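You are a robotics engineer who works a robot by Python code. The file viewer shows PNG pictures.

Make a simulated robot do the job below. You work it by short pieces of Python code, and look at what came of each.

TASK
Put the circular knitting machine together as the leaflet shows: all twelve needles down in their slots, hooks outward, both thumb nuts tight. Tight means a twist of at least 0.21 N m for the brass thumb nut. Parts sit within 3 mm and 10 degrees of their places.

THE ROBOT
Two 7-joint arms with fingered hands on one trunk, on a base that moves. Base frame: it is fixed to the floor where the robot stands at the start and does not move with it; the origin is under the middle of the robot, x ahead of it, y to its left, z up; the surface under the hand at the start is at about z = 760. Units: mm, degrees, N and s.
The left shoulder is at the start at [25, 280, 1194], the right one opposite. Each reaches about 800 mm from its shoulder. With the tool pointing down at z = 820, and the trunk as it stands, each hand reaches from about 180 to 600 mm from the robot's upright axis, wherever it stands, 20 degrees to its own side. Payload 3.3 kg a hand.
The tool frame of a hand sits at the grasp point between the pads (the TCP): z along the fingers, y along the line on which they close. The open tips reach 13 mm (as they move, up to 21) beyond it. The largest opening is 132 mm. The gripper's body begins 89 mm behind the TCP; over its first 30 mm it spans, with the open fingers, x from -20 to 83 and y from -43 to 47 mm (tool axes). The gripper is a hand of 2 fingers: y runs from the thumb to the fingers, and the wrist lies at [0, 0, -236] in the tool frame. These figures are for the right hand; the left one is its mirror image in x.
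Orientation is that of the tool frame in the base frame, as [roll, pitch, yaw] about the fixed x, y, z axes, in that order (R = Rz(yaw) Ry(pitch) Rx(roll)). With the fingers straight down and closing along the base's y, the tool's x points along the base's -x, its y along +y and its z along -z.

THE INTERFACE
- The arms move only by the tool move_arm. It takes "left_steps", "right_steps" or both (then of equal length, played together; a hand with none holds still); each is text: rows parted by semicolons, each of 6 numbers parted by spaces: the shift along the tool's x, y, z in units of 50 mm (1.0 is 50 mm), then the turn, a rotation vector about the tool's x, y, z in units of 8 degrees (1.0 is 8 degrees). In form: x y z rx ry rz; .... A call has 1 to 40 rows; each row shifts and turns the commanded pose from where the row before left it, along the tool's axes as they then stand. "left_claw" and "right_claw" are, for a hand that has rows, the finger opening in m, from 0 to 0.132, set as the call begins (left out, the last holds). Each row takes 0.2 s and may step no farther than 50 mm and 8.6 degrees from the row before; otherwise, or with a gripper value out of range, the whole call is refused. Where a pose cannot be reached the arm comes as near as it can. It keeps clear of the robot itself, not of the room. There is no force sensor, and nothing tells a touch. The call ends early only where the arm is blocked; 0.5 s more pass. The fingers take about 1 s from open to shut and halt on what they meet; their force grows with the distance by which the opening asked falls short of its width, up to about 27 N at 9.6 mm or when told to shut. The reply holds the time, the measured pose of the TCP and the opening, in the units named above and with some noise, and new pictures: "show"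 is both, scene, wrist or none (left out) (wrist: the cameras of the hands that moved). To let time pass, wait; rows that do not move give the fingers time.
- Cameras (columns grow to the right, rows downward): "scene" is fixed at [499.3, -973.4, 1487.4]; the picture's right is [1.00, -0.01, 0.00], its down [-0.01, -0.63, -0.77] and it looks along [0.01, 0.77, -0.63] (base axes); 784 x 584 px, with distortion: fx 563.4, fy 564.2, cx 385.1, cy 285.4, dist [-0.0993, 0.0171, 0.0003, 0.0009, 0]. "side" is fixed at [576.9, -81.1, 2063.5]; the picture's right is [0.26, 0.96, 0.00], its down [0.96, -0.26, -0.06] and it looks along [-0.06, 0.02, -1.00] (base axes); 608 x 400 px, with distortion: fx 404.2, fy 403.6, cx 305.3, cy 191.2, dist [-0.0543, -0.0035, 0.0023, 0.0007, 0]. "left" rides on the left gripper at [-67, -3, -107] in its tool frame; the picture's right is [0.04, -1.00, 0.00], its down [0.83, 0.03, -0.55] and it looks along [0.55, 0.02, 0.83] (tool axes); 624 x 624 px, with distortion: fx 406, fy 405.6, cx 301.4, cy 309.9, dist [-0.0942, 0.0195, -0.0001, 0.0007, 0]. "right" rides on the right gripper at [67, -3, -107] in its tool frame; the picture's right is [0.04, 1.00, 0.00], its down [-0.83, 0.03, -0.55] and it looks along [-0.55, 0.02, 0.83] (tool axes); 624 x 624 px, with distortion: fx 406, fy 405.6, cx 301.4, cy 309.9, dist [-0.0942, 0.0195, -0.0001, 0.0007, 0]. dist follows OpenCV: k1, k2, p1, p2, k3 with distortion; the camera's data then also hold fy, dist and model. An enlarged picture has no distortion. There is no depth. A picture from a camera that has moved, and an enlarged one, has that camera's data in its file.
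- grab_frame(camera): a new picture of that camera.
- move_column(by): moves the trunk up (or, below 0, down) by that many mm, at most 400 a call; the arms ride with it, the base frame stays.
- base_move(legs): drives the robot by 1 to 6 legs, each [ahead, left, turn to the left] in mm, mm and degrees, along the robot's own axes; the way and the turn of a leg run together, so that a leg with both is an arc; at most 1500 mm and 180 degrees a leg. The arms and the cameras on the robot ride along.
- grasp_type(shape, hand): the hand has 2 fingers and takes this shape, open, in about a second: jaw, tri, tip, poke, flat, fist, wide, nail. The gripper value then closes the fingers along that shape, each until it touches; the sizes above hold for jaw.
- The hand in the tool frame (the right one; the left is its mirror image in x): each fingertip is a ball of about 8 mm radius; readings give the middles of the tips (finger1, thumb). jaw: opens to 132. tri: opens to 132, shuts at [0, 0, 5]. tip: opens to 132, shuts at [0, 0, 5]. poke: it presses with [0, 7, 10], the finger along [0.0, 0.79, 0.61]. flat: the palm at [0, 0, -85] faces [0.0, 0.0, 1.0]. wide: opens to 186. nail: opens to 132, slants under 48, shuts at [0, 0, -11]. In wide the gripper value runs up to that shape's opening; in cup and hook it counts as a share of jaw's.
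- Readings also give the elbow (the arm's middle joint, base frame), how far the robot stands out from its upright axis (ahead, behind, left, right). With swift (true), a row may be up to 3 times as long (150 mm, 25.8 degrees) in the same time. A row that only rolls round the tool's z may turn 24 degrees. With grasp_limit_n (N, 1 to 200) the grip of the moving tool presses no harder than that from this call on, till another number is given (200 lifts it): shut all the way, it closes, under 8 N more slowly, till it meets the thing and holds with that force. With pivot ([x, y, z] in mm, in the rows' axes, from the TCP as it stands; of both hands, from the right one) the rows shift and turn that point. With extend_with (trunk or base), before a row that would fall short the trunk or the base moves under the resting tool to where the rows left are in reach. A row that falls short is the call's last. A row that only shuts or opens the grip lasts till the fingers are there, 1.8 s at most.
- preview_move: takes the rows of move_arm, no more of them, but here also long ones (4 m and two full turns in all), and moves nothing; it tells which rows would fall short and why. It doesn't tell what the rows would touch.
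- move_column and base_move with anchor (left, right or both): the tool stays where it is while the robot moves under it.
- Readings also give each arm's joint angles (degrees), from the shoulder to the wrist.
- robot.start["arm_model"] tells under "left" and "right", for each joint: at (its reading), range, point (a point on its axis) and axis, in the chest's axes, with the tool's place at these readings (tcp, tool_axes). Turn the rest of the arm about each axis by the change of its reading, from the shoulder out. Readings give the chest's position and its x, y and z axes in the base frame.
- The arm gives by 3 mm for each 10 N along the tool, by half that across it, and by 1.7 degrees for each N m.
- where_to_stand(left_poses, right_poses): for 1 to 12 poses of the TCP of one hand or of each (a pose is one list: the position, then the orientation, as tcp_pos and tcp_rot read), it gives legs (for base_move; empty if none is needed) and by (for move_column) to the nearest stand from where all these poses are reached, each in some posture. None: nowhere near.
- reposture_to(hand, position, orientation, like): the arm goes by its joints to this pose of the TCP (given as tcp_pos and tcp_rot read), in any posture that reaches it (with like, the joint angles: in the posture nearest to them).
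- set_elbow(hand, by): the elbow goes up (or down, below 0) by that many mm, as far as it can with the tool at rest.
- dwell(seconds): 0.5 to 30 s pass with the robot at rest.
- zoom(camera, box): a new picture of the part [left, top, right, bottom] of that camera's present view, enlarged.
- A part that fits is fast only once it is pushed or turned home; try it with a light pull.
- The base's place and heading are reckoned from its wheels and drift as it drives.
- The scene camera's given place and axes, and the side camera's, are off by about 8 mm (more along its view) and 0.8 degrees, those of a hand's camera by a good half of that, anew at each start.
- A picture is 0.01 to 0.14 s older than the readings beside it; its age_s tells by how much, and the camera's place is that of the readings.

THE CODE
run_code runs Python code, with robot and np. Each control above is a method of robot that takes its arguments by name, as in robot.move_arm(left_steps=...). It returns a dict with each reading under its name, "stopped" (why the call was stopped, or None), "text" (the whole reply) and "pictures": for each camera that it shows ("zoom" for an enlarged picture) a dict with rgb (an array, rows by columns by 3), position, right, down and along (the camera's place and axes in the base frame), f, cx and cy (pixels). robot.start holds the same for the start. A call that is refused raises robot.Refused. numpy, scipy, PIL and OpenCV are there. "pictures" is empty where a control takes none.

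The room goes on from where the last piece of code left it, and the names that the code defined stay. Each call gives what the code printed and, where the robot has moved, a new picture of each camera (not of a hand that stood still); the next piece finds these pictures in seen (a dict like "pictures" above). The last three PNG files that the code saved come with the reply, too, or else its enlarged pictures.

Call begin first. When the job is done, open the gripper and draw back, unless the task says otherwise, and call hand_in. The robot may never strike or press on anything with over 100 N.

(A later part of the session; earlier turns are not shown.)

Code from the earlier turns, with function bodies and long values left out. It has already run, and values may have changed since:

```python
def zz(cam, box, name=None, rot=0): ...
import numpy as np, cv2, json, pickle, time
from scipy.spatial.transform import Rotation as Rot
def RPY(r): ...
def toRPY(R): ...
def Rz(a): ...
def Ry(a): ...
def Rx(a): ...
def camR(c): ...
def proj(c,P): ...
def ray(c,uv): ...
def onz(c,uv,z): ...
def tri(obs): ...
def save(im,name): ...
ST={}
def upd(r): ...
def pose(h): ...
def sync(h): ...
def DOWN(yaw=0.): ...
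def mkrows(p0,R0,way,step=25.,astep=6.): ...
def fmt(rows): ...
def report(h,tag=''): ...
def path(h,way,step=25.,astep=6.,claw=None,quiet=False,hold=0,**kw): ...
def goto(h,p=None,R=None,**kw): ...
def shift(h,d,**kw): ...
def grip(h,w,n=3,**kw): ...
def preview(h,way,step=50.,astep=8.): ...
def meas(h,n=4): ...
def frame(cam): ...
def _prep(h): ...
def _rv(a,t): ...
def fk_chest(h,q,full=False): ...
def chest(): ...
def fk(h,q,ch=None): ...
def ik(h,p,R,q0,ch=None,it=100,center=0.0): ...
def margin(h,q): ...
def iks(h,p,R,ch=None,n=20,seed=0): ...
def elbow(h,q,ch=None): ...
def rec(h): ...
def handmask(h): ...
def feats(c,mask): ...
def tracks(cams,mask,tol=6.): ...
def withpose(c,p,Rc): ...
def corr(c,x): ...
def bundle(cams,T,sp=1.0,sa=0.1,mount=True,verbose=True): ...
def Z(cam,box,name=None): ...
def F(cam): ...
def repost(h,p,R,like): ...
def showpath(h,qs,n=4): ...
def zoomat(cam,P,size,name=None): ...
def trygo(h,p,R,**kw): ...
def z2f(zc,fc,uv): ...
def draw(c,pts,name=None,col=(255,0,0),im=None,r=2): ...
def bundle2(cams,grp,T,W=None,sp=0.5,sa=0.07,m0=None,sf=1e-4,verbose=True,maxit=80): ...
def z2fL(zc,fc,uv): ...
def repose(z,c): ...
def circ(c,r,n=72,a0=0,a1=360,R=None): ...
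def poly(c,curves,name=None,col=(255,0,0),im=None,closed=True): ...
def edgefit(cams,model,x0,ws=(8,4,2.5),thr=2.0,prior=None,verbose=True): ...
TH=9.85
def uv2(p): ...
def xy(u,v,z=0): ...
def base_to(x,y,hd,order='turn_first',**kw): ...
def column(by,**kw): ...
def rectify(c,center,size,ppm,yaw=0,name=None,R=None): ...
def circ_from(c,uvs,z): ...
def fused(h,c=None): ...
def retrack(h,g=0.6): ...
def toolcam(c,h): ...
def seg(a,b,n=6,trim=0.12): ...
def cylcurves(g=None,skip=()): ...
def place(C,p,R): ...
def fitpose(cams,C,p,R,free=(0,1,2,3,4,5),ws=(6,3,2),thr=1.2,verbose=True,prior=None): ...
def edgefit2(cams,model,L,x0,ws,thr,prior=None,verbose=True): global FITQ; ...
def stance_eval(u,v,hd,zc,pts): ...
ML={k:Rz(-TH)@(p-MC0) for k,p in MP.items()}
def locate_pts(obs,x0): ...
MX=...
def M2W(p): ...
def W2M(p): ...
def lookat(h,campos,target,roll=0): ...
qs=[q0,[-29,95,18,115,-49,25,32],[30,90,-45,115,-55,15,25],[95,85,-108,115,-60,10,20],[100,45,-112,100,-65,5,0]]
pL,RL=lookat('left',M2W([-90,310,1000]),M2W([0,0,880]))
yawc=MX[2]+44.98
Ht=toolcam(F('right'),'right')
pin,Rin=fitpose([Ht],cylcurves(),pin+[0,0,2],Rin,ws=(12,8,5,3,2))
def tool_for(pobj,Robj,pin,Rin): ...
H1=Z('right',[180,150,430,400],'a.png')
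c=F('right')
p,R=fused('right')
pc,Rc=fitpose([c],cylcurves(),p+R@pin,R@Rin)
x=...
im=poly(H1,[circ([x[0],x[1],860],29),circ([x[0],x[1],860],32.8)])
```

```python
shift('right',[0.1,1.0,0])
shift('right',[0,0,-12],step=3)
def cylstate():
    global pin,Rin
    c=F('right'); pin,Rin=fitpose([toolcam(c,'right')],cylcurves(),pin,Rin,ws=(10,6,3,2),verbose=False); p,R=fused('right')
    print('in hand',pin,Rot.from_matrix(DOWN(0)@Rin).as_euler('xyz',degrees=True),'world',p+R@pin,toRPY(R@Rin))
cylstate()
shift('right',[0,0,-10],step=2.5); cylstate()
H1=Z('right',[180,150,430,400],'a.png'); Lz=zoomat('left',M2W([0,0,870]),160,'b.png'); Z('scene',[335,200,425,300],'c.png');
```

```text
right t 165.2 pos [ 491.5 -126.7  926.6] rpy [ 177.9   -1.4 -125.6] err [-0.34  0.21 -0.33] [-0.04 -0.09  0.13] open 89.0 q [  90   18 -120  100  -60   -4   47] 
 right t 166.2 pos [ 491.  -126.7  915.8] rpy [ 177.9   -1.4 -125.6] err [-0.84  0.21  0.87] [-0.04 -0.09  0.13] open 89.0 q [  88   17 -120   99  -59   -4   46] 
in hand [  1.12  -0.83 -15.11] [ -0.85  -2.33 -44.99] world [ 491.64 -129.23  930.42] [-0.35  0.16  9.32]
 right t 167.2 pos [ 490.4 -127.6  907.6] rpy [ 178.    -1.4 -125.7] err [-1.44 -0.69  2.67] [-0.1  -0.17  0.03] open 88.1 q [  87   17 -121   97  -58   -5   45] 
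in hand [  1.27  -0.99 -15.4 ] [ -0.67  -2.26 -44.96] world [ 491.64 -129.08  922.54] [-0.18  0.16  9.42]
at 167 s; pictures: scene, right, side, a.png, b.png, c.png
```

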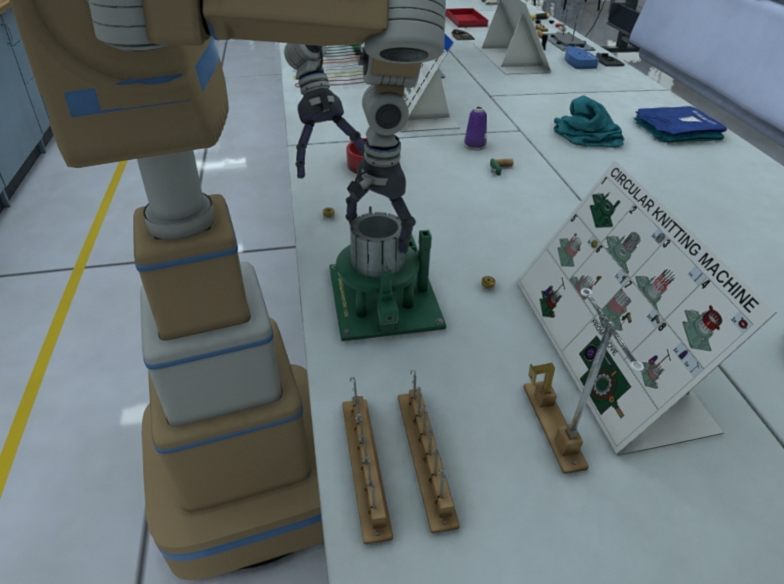

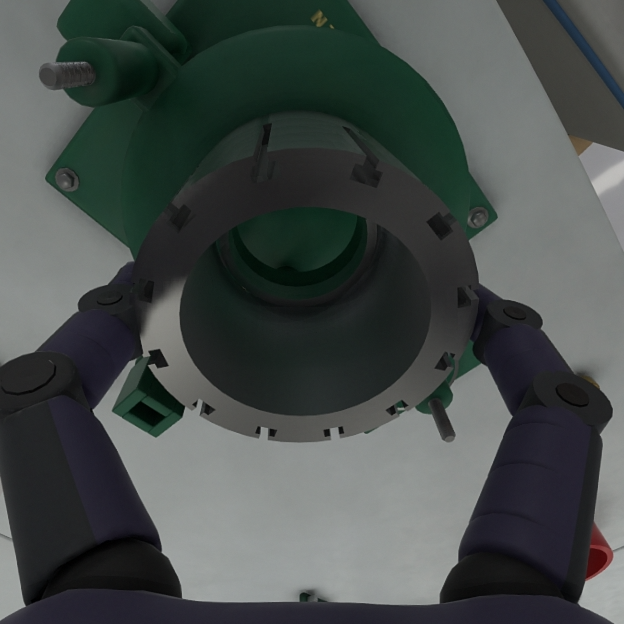

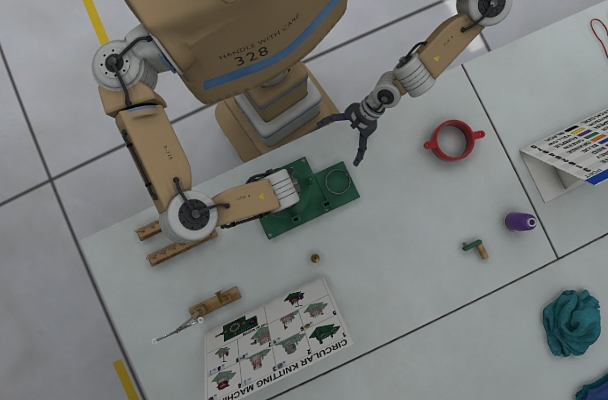

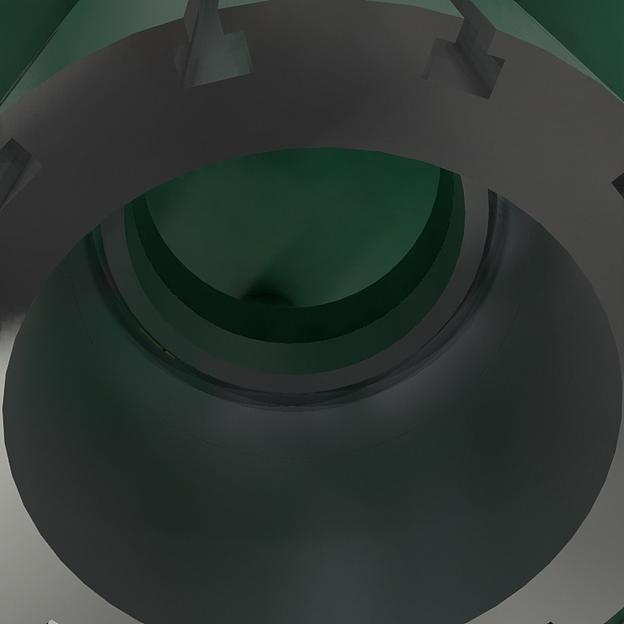

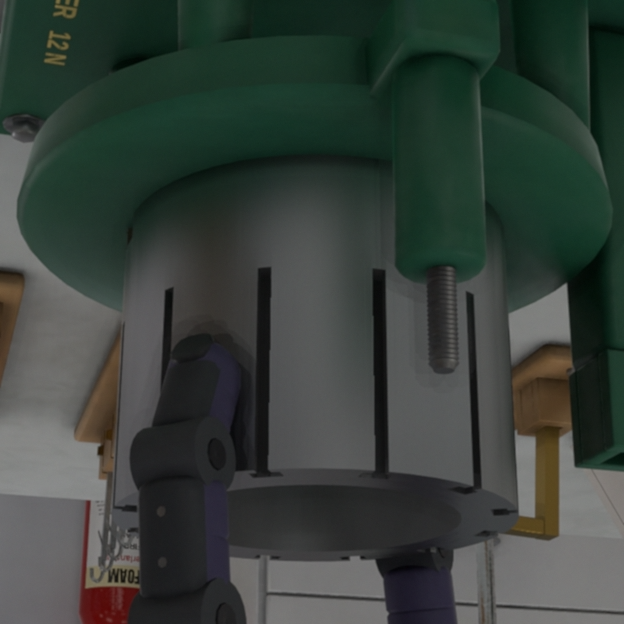

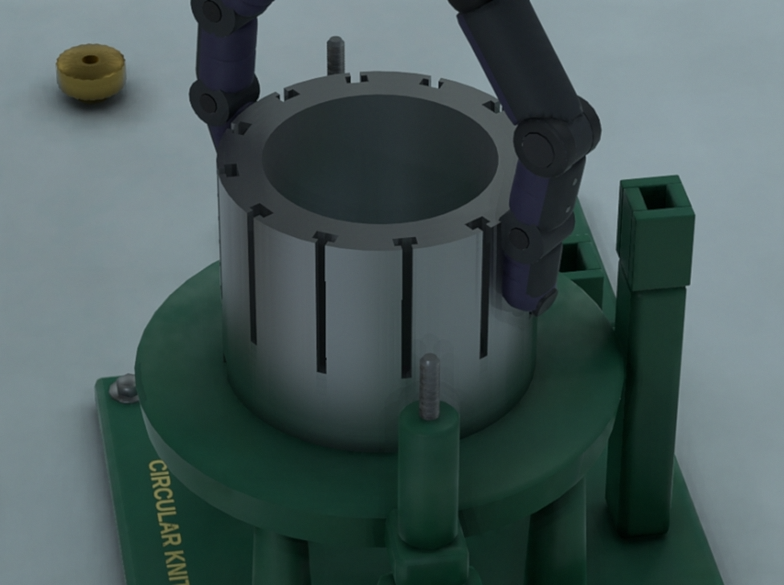

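```python
shift('right',[0,0,-2.5],step=1.5); cylstate()
shift('right',[0,0,3.5],step=2)
grip('right',118,n=5)
shift('right',[0,0,70],step=12)
CYP=[]
def cylfit(h='right',p0=None,R0=None,free=(0,1,2,3,4,5),ws=(12,7,4,2),size=130,name=None):
    z=zoomat(h,p0,size); p,R=fitpose([z],cylcurves(),p0,R0,free=free,ws=ws,verbose=False)
    print('cyl',p,toRPY(R),FITQ)
    if name: poly(z,place(cylcurves(),p,R),name,closed=False)
    return p,R,z
pc,Rc,z=cylfit('right',np.array([491.6,-129,921.5]),Rz(9.4),name='a.png'); CYP.append(np.r_[pc,toRPY(Rc)])
Lz=zoomat('left',M2W([0,0,870]),160,'b.png')
```

```text
right t 168.0 pos [ 491.6 -127.8  906.6] rpy [ 178.1   -1.5 -125.6] err [-0.24 -0.89  4.17] [-0.24 -0.19  0.13] open 87.4 q [  87   17 -121   97  -58   -5   44] 
in hand [  1.42  -1.03 -16.06] [ -0.47  -2.25 -44.97] world [ 491.59 -129.71  922.91] [-0.09  0.03  9.41]
 right t 168.5 pos [ 491.5 -127.7  907.1] rpy [ 178.1   -1.6 -125.6] err [-0.34 -0.79  1.17] [-0.32 -0.13  0.13] open 87.0 q [  87   17 -121   97  -59   -5   45] 
 right t 170.5 pos [ 490.7 -125.2  905.2] rpy [ 178.    -1.3 -125.5] err [-1.14  1.71 -0.73] [-0.02 -0.23  0.23] open 118.2 q [  86   17 -121   97  -58   -5   44] 
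 right t 172.1 pos [ 491.1 -127.4  976.4] rpy [ 177.9   -1.3 -125.6] err [-0.74 -0.49  0.47] [ 0.04 -0.15  0.13] open 118.2 q [  96   20 -115  106  -65    1   50] 
cyl [ 490.39 -128.63  923.41] [-0.04  0.12  9.47] (479, 480, 0.23445238754884604)
at 172 s; pictures: scene, right, side, a.png, b.png
```

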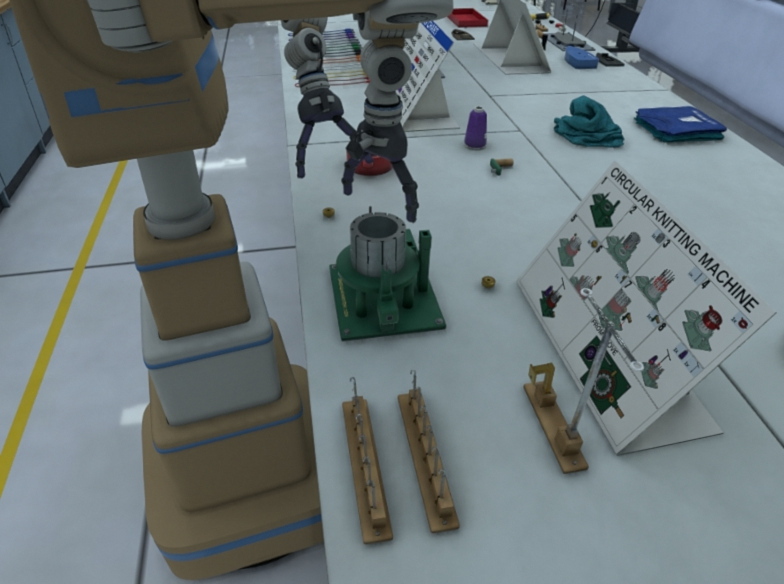

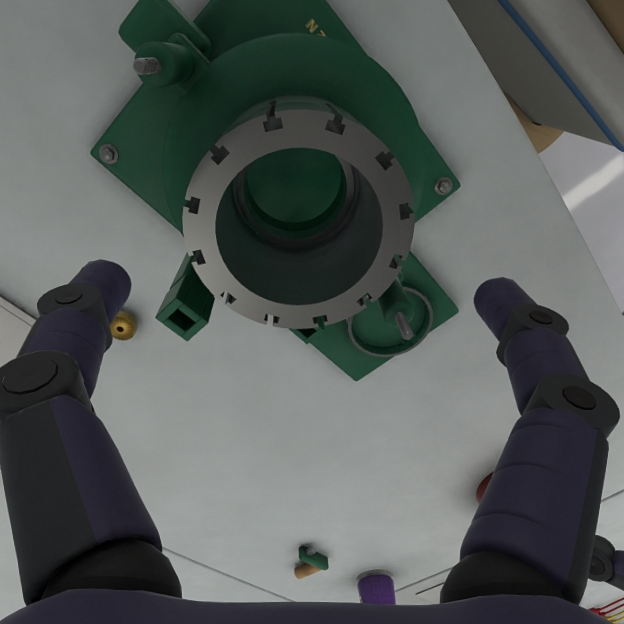

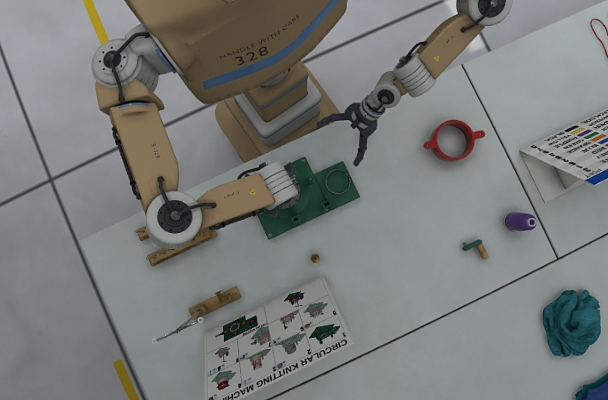

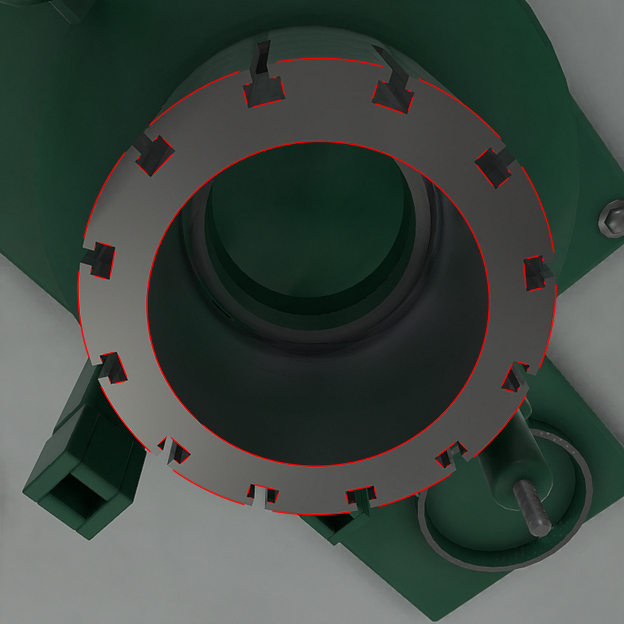

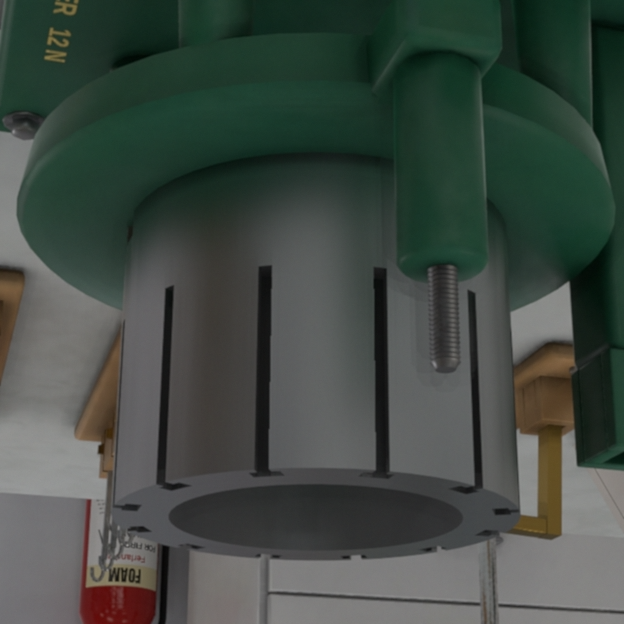

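```python
pl,Rl=fitpose([Lz],cylcurves(),pc,Rc,ws=(10,6,3,2)); print(pl,toRPY(Rl))
azL=np.degrees(np.arctan2(*(Lz['position']-pl)[1::-1]))
xb=edgefit([Lz],lambda x,i:[circ([pl[0],pl[1],x[0]],50,40,azL-60,azL+10)],[846],ws=(10,5,2),thr=1)
xp=edgefit([Lz],lambda x,i:[circ([pl[0],pl[1],x[0]],78,80,azL-100,azL+5)],[846],ws=(10,5,2),thr=1)
im=poly(Lz,place(cylcurves(),pl,Rl),closed=False); poly(Lz,[circ([pl[0],pl[1],xb[0]],50),circ([pl[0],pl[1],xp[0]],78)],'a.png',im=im)
print('slot bottom',[ (lambda o,v:(o+v*((np.linalg.norm((o-pl)[:2])-49)/np.linalg.norm(v[:2])))[2])(*ray(Lz,uv)) for uv in [(265,266)]])
CZ=[z]
for yaw,dz in[(10,1010),(100,1010),(190,1010),(250,1000)]:
    if trygo('right',[491,-129,dz],DOWN(yaw),astep=8):
        pc,Rc,z=cylfit('right',pc,Rc); CZ.append(z); CYP.append(np.r_[pc,toRPY(Rc)])
print(np.mean(CYP,0))
```

```text
fit [ 3.59 -2.23  0.78  0.05 -0.15  0.1 ] n 425 of 480 med 0.24
[ 493.98 -130.85  924.18] [-0.02 -0.03  9.57]
fit [849.11] n 21 med 0.19
fit [847.51] n 66 med 0.85
slot bottom [np.float64(877.5857171585519)]
 right t 173.8 pos [ 489.4 -129.4 1009.6] rpy [-179.9    0.2 -170. ] err [-1.6 -0.4 -0.4] [-0.06 -0.21 -0.  ] open 118.2 q [  99   21 -112  112  -70    0  100] 
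cyl [ 491.54 -129.82  922.74] [ 0.04 -0.04  9.54] (479, 480, 0.23881636646293292)
 right t 176.5 pos [ 489.5 -129.7 1009.6] rpy [179.8  -0.1 -79.4] err [-1.5 -0.7 -0.4] [-0.13  0.18  0.6 ] open 118.2 q [ 104   19 -118  112  -63    3   10] 
cyl [ 492.55 -129.52  923.67] [-0.09 -0.05  9.73] (472, 480, 0.2249933360624083)
 right t 180.0 pos [ 488.8 -128.6 1009.3] rpy [179.8   0.1  10. ] err [-2.2  0.4 -0.7] [-0.21  0.06  0.  ] open 118.2 q [ 108   16 -126  113  -55    4  -77] 
cyl [ 491.07 -128.56  922.46] [ 0.01 -0.12  9.42] (467, 480, 0.23053674974804003)
 right t 182.0 pos [ 490.7 -128.4 1000.1] rpy [179.7   0.3  70.3] err [-0.3  0.6  0.1] [-0.38 -0.18  0.3 ] open 118.2 q [ 108   15 -127  113  -54    4 -137] 
cyl [ 490.94 -126.97  921.62] [0.06 0.01 9.79] (471, 480, 0.23658775165344387)
[ 491.3  -128.7   922.78   -0.01   -0.01    9.59]
at 182 s; pictures: scene, right, side, a.png
```

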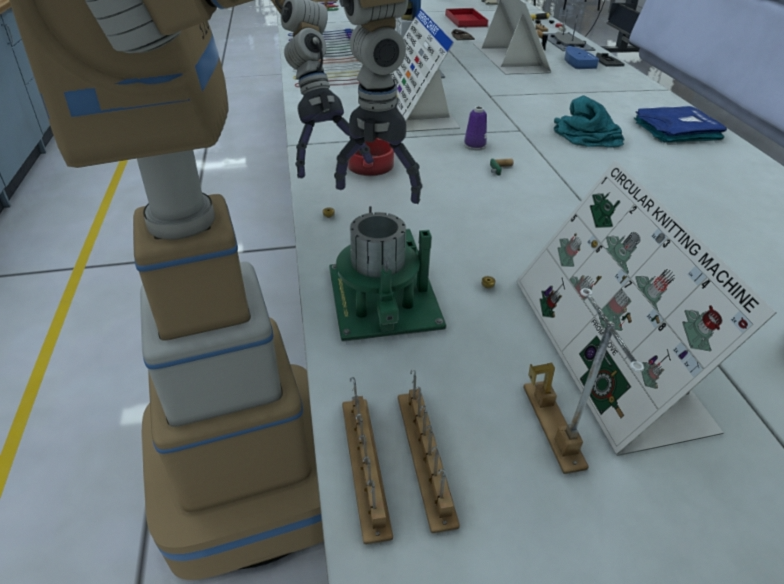

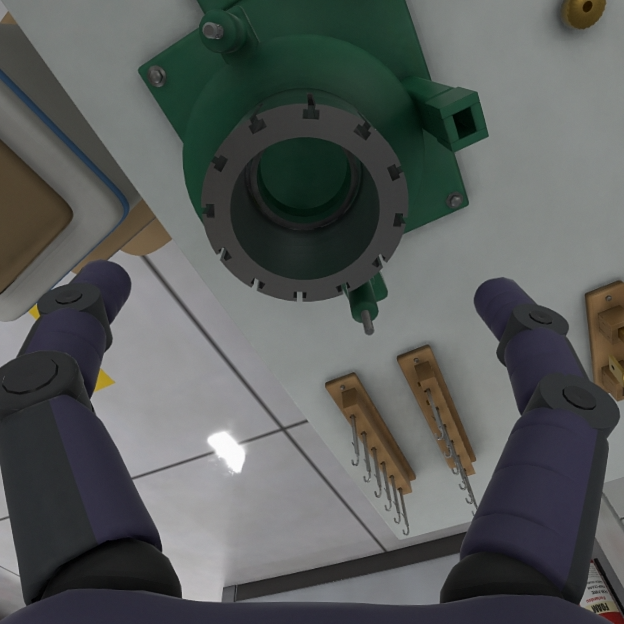

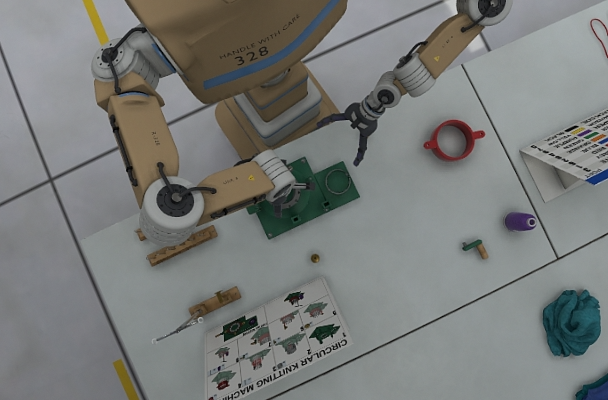

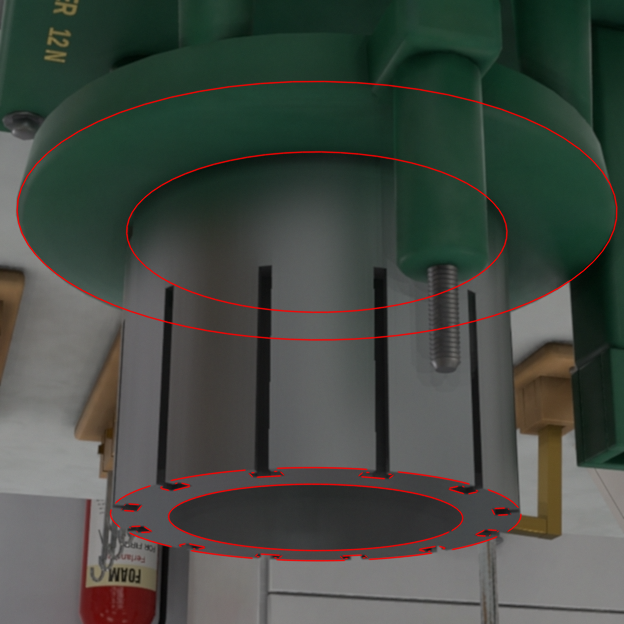

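```python
CYL0=np.mean(CYP,0)[:3]; CYA=np.mean(CYP,0)[5]
MX=np.r_[CYL0[:2],CYA]
goto('right',[491,-129,1000],DOWN(115),astep=8)
grip('right',6,n=8); print(ST['right_fingertips'])
def zL(P,size,name):
    z=zoomat('left',P,size); save(np.rot90(z['rgb'],2),name); return z
zL([491,-129,1025],130,'a.png')
Z('right',[200,180,420,400],'b.png')
grip('right',0,n=4); print(ST['right_fingertips'])
zL([491,-129,1010],70,'c.png');
```

```text
right t 185.9 pos [ 490.5 -128.3 1000.2] rpy [-179.8    0.1  -64.9] err [-0.5  0.7  0.2] [ 0.18 -0.14  0.1 ] open 118.2 q [  98   20 -114  111  -68   -1   -6] 
 right t 189.4 pos [ 490.7 -128.7 1000. ] rpy [-179.8    0.1  -64.7] err [-0.3  0.3 -0. ] [ 0.18 -0.14  0.3 ] open 6.2 q [  98   20 -114  112  -68   -1   -6] 
[[0.1, 11.1, 4.5], [0.2, -11.1, 4.8]]
 right t 190.6 pos [ 490.7 -128.7 1000. ] rpy [-179.8    0.1  -64.7] err [-0.3  0.3 -0. ] [ 0.18 -0.14  0.3 ] open 0.0 q [  98   20 -114  112  -68   -1   -6] 
[[-0.1, 5.7, 4.3], [0.3, -4.1, 3.6]]
at 191 s; pictures: scene, right, side, a.png, b.png, c.png
```

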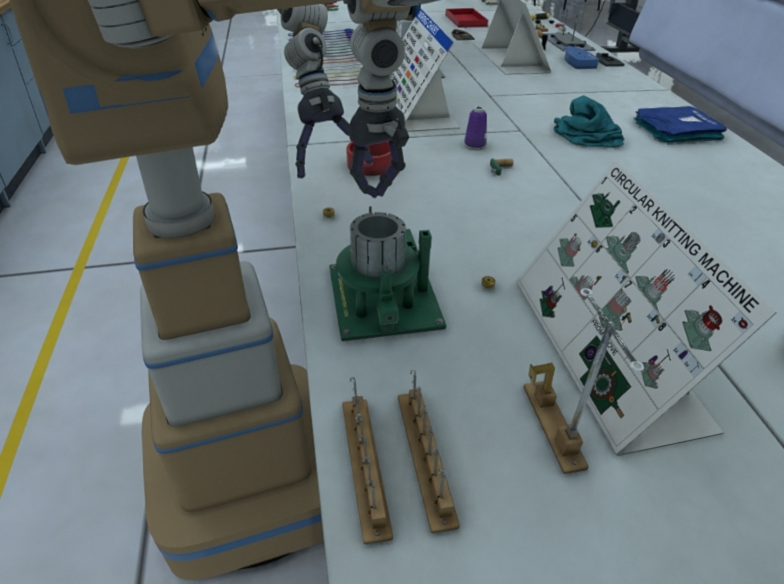

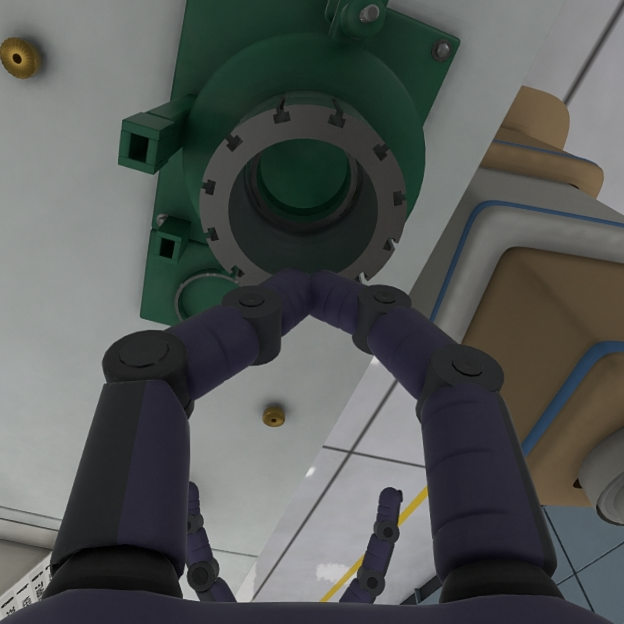

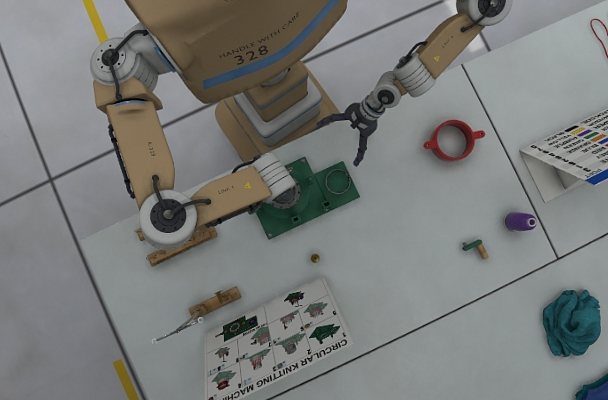

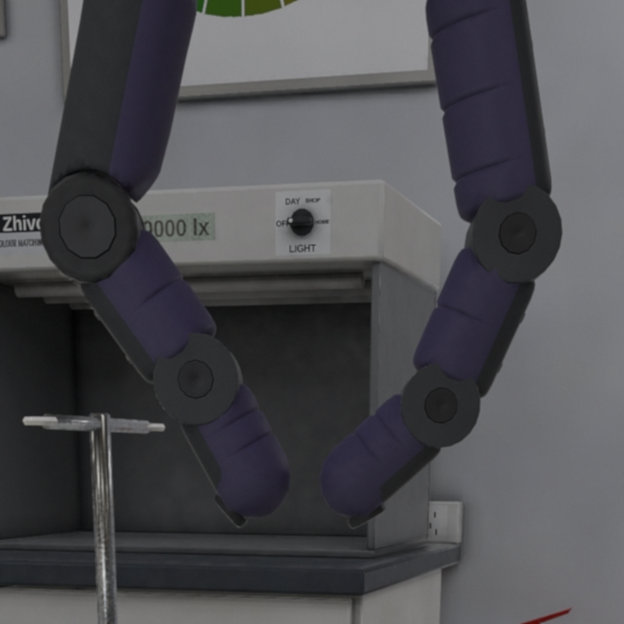

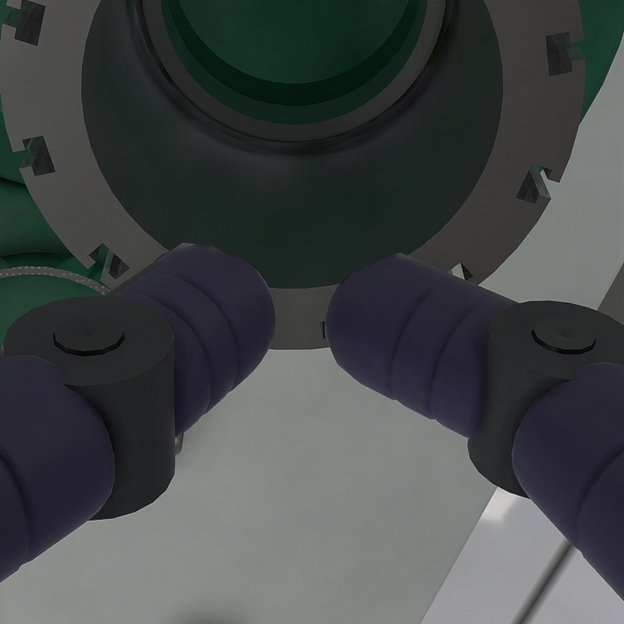

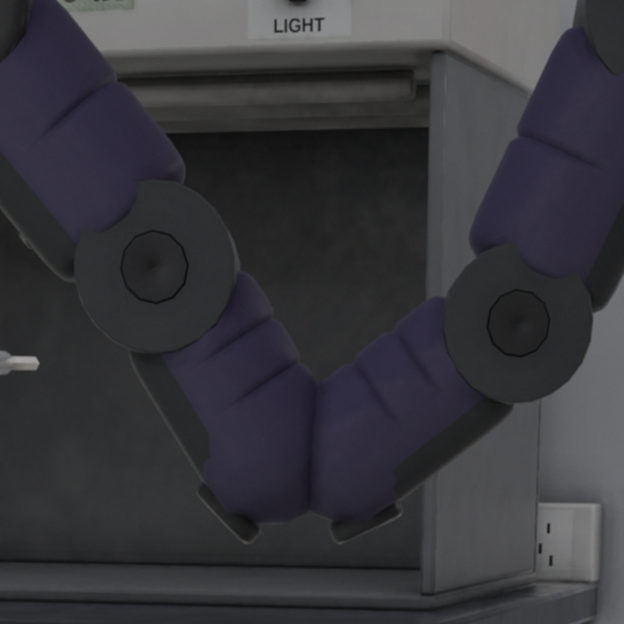

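```python
RV=[]
path('right',[(M2W([-60,-250,1000]),DOWN(40)),(M2W([-83,-320,930]),DOWN(CYA))],claw=70,astep=8)
RV.append(zoomat('right',M2W([-83,-322,820]),130,'a.png'))
trygo('right',M2W([-60,-280,930]),DOWN(CYA-80),astep=8)
RV.append(zoomat('right',M2W([-83,-322,820]),130,'b.png'))
trygo('right',M2W([-130,-330,915]),Ry(-20)@DOWN(CYA+25),astep=8)
RV.append(zoomat('right',M2W([-83,-322,820]),130,'c.png'))
```

```text
right t 194.9 pos [ 461.9 -457.5  931.7] rpy [ 179.9    0.2 -170.2] err [-0.87  0.56  1.7 ] [ 0.13 -0.18  0.21] open 70.1 q [  90   88 -122  121  -61  -16   38] 
 right t 197.4 pos [ 477.7 -413.2  931.3] rpy [-179.8    0.1  109.8] err [-1.08  1.58  1.3 ] [-0.16  0.15  0.21] open 70.1 q [  87   78 -119  121  -62  -17  128] 
 right t 200.6 pos [ 420.1 -474.7  916. ] rpy [-168.3   16.4 -143.5] err [2.01 1.05 1.  ] [ 0.01 -0.05  0.22] open 70.1 q [  61  102 -132  132    0  -40  -24]
at 201 s; pictures: scene, right, side, a.png, b.png, c.png
```

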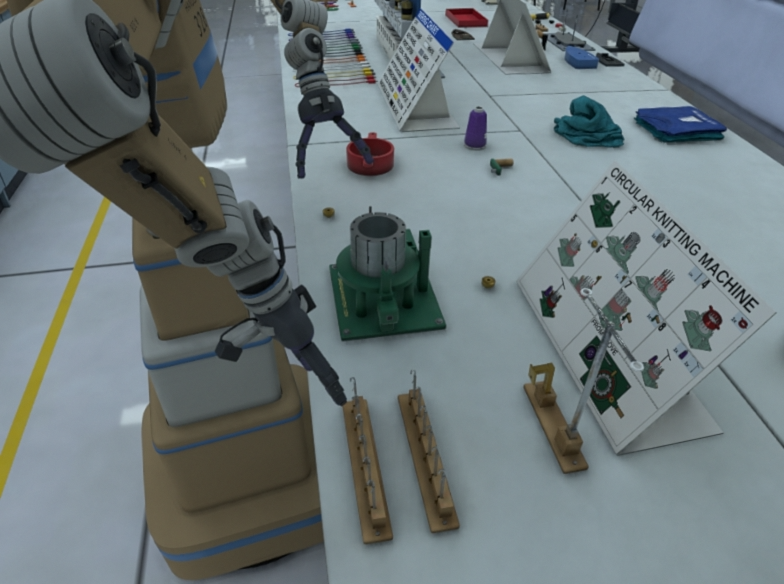

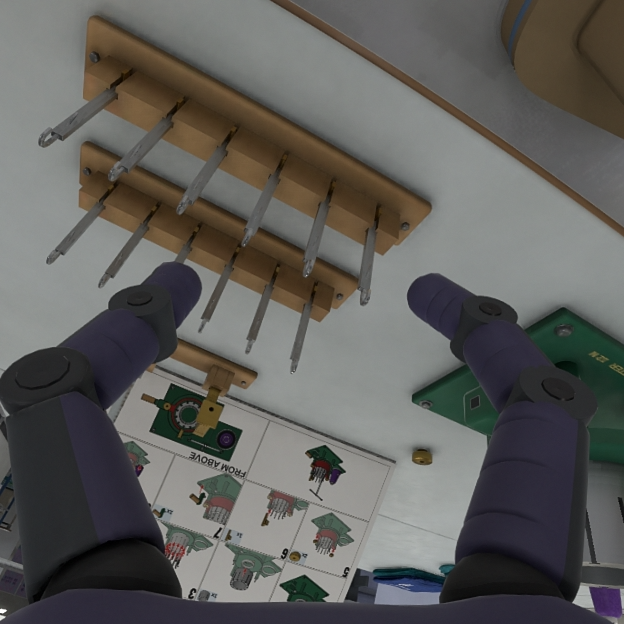

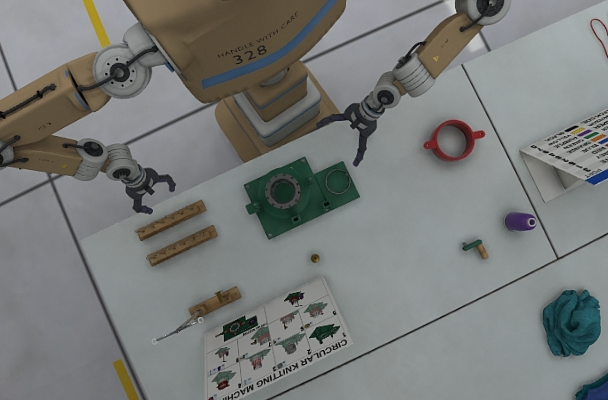

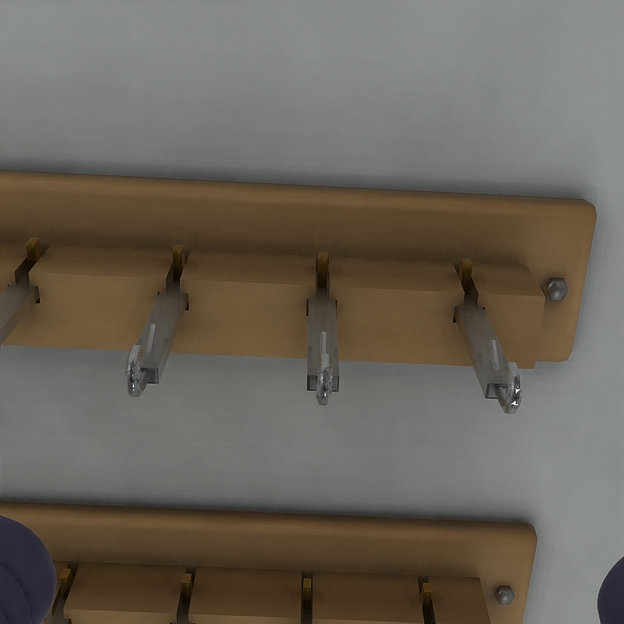

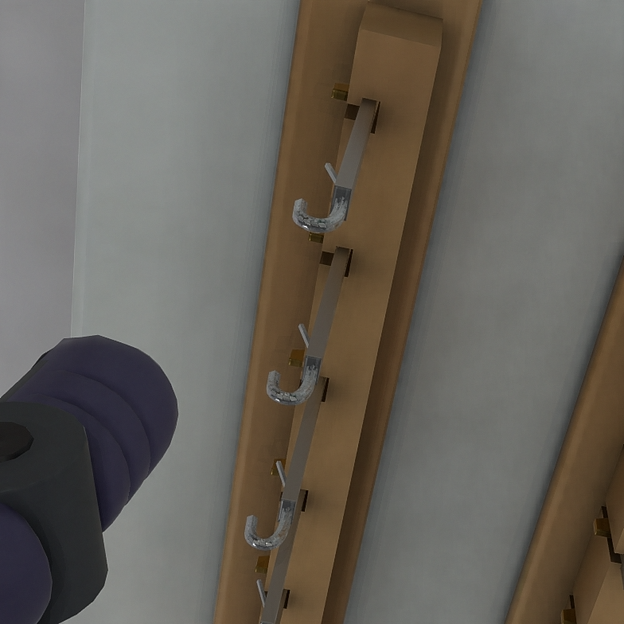

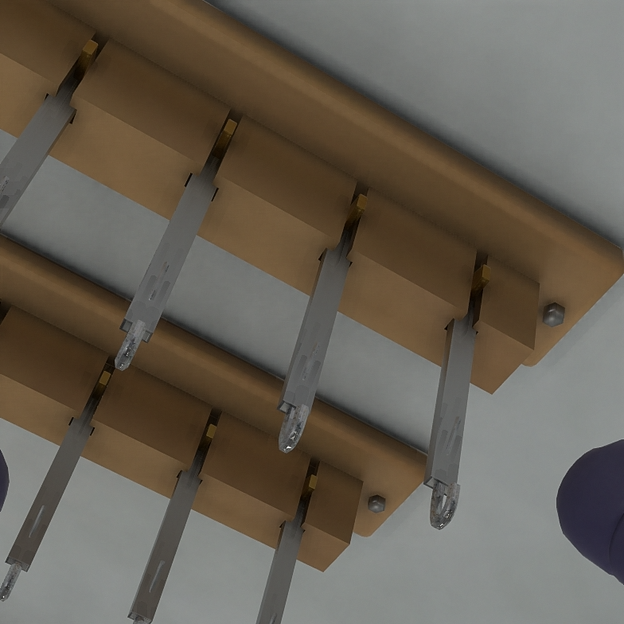

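```python
a_,b_,c_=RV
for nm,pts in dict(screwA=[(556,289),None,(554,314)],screwB=[(505,594),None,(377,503)],cornerA=[(544,296),(357,29),(535,348)],cornerA2=[(534,368),(441,48),(492,394)],
   n1top_l=[(486,398),(345,221),(425,485)],n2top=[(324,383),(309,373),(293,410)],hook1=[(514,402),(315,226),(441,521)],butt1=[(467,265),(334,92),(488,275)],latch1=[(493,342),(327,165),(448,428)]).items():
    P,e=tri([(c,uv) for c,uv in zip(RV,pts) if uv]); print(nm,W2M(P),e)
path('right',[(M2W([-60,-300,960]),DOWN(CYA+20)),(M2W([0,-230,1020]),DOWN(CYA+20))],astep=8)
```

```text
screwA [ -77.25 -259.12  764.51] [0.6, 0.6]
screwB [  13.71 -259.19  765.41] [0.47, 0.47]
cornerA [ -84.8  -268.94  794.04] [1.46, 0.65, 0.9]
cornerA2 [ -67.5  -268.73  794.21] [1.04, 0.45, 0.69]
n1top_l [ -79.66 -288.69  846.76] [1.19, 0.57, 0.71]
n2top [ -81.31 -320.01  846.86] [1.29, 0.63, 0.83]
hook1 [ -83.93 -285.95  858.4 ] [1.5, 0.83, 0.8]
butt1 [ -87.98 -285.72  782.55] [1.5, 0.58, 1.12]
latch1 [ -84.5  -286.11  831.29] [0.29, 1.45, 1.21]
 right t 203.0 pos [ 529.6 -354.5 1021.8] rpy [-179.9    0.3 -150.2] err [-0.01  0.99  1.8 ] [ 0.06 -0.31  0.21] open 70.2 q [ 90  68 -96 121 -85  -3  43]
at 203 s; pictures: scene, right, side
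```

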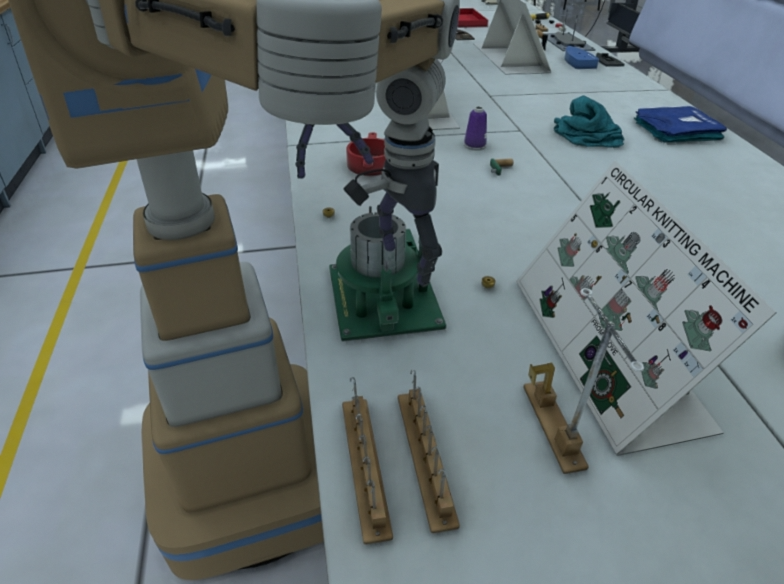

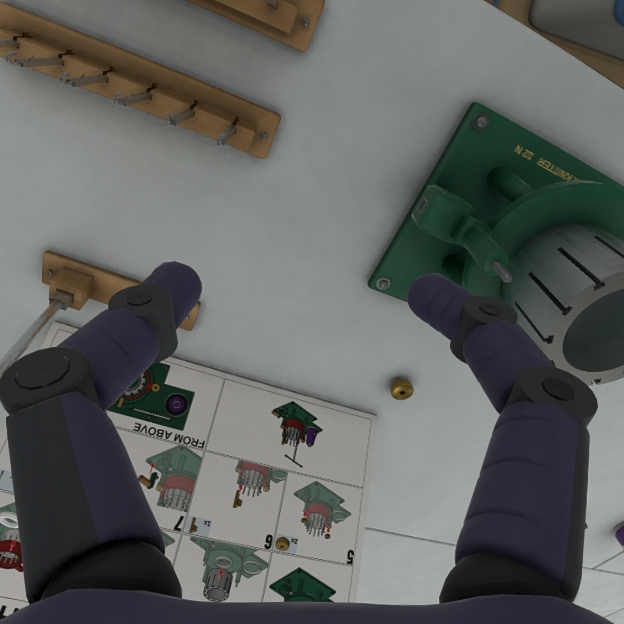

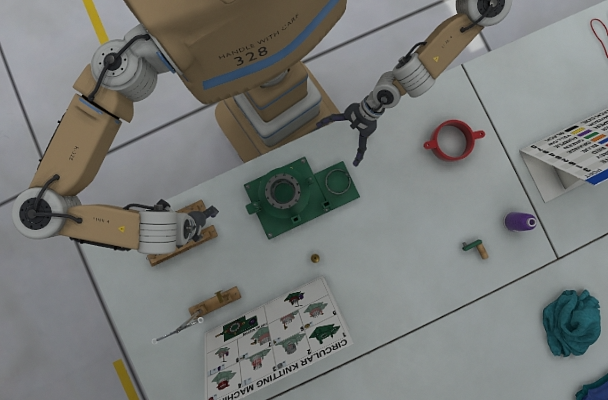

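```python
shift('left',[0,110,60])
goto('right',M2W([0,-130,1040]),DOWN(CYA+20))
t=xy(90,-110); base_to(t[0],t[1],TH+2)
def calib_cyl(poses,n0=0):
    global CYL0,CYA,MX
    out=[]; pc,Rc=CYL0.copy(),Rz(CYA)
    for i,(d,yaw) in enumerate(poses):
        goto('right',M2W(d),DOWN(yaw),astep=8); e=retrack('right',0.5 if i else 0.8)
        pc,Rc,z=cylfit('right',pc,Rc,ws=(25,15,8,4,2) if i==0 else (12,7,4,2),name='a.png'); out.append(np.r_[pc,toRPY(Rc)])
    return np.array(out)
o=calib_cyl([([0,0,1010],30)])
```

```text
left t 204.8 pos [ 405.5  165.6 1014.6] rpy [178.3 -36.  -61.3] err [ 1.46 -0.8   2.27] [ 0.05 -0.04  0.31] open 131.8 q [  85   47 -106  114  -39    2  -19] 
 right t 207.0 pos [ 512.3 -257.7 1041.5] rpy [-179.8    0.3 -150.2] err [-0.66 -0.82  1.5 ] [-0.03 -0.36  0.21] open 70.2 q [ 108   48 -116  126  -73    2   66] 
base [105.8, -92.3, 11.8] None [442.0, 306.0, 543.0, 548.0]
 right t 211.4 pos [ 492.4 -128.6 1010.7] rpy [ 180.    -0.2 -150.1] err [1.1 0.1 0.7] [-0.1   0.17 -0.1 ] open 70.2 q [  99    8 -111   95  -70    7   69] 
cyl [ 490.8  -129.28  923.01] [0.03 0.02 9.52] (478, 480, 0.22453532581946511)
at 211 s; pictures: scene, right, left, side, a.png
```

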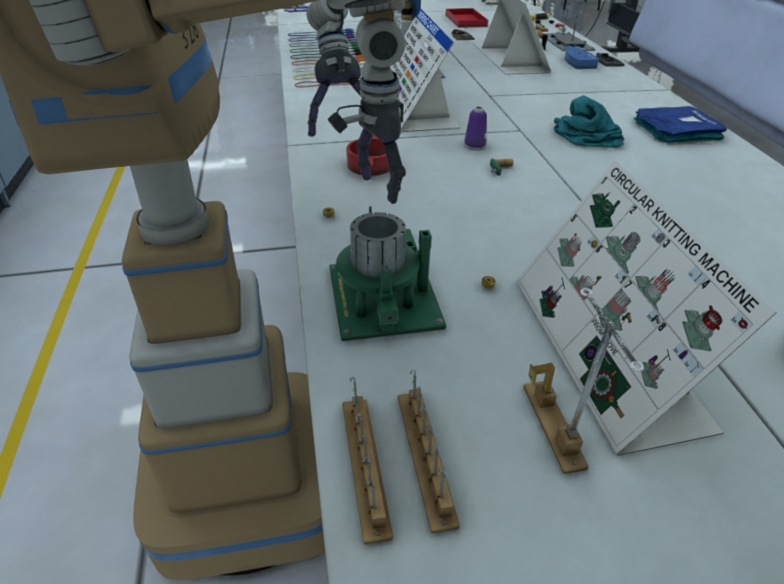

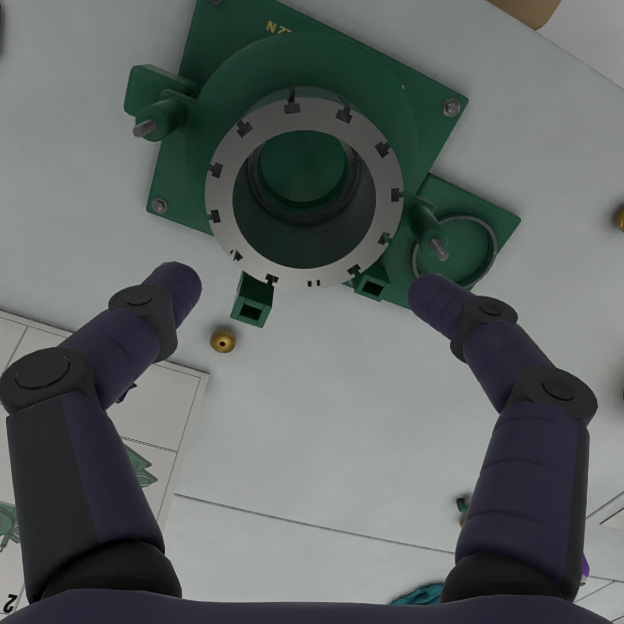

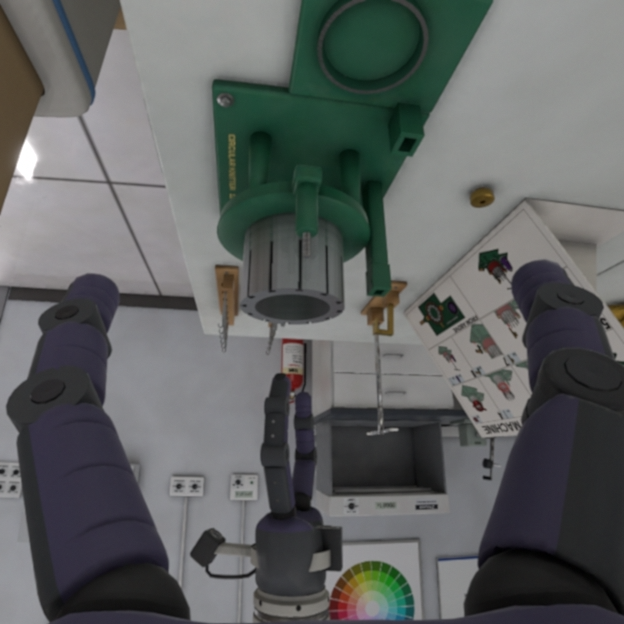

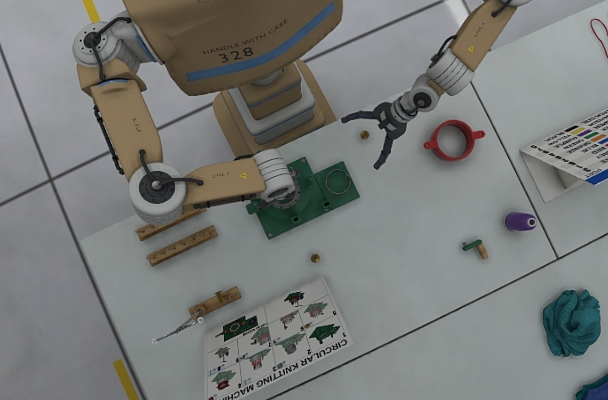

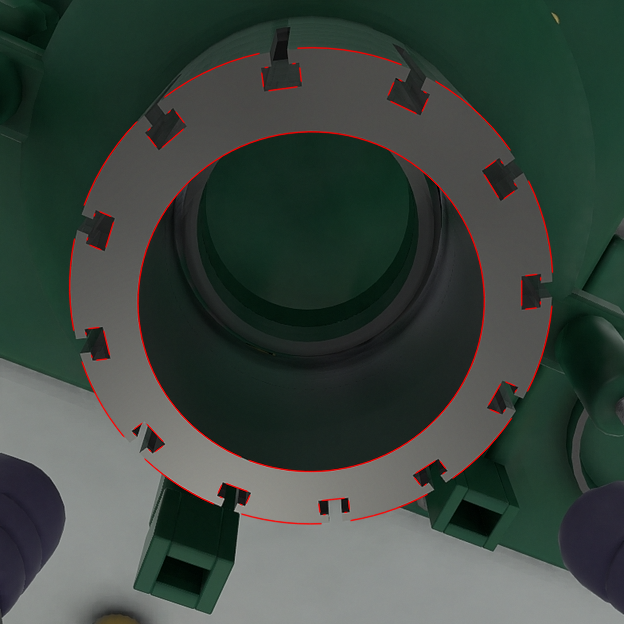

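```python
CYL0=np.array([491.0,-129.0,922.9]); CYA=9.55; MX=np.r_[CYL0[:2],CYA]
way=[(M2W([-40,-200,1010]),DOWN(CYA-30)),(M2W([-81,-286,930]),DOWN(CYA-90)),(M2W([-81,-286,880]),DOWN(CYA-90),12)]
print(preview('right',way))
path('right',way,claw=32,astep=8); print(retrack('right',0.5))
N0=zoomat('right',M2W([-81,-286,820]),70,'a.png')
```

```text
every row is in reach
right fingertips at the last pose, as now bent (base frame): [[501.0, -418.0, 874.0], [415.0, -432.0, 874.0]]
 right t 217.0 pos [ 458.  -425.5  879.4] rpy [180.   -0.2  99.7] err [-0.57 -1.03 -0.6 ] [0.2  0.03 0.15] open 29.7 q [  78   62 -118  108  -53  -17  135] 
[ 0.14 -1.41 -0.21]
at 217 s; pictures: scene, right, side, a.png
```

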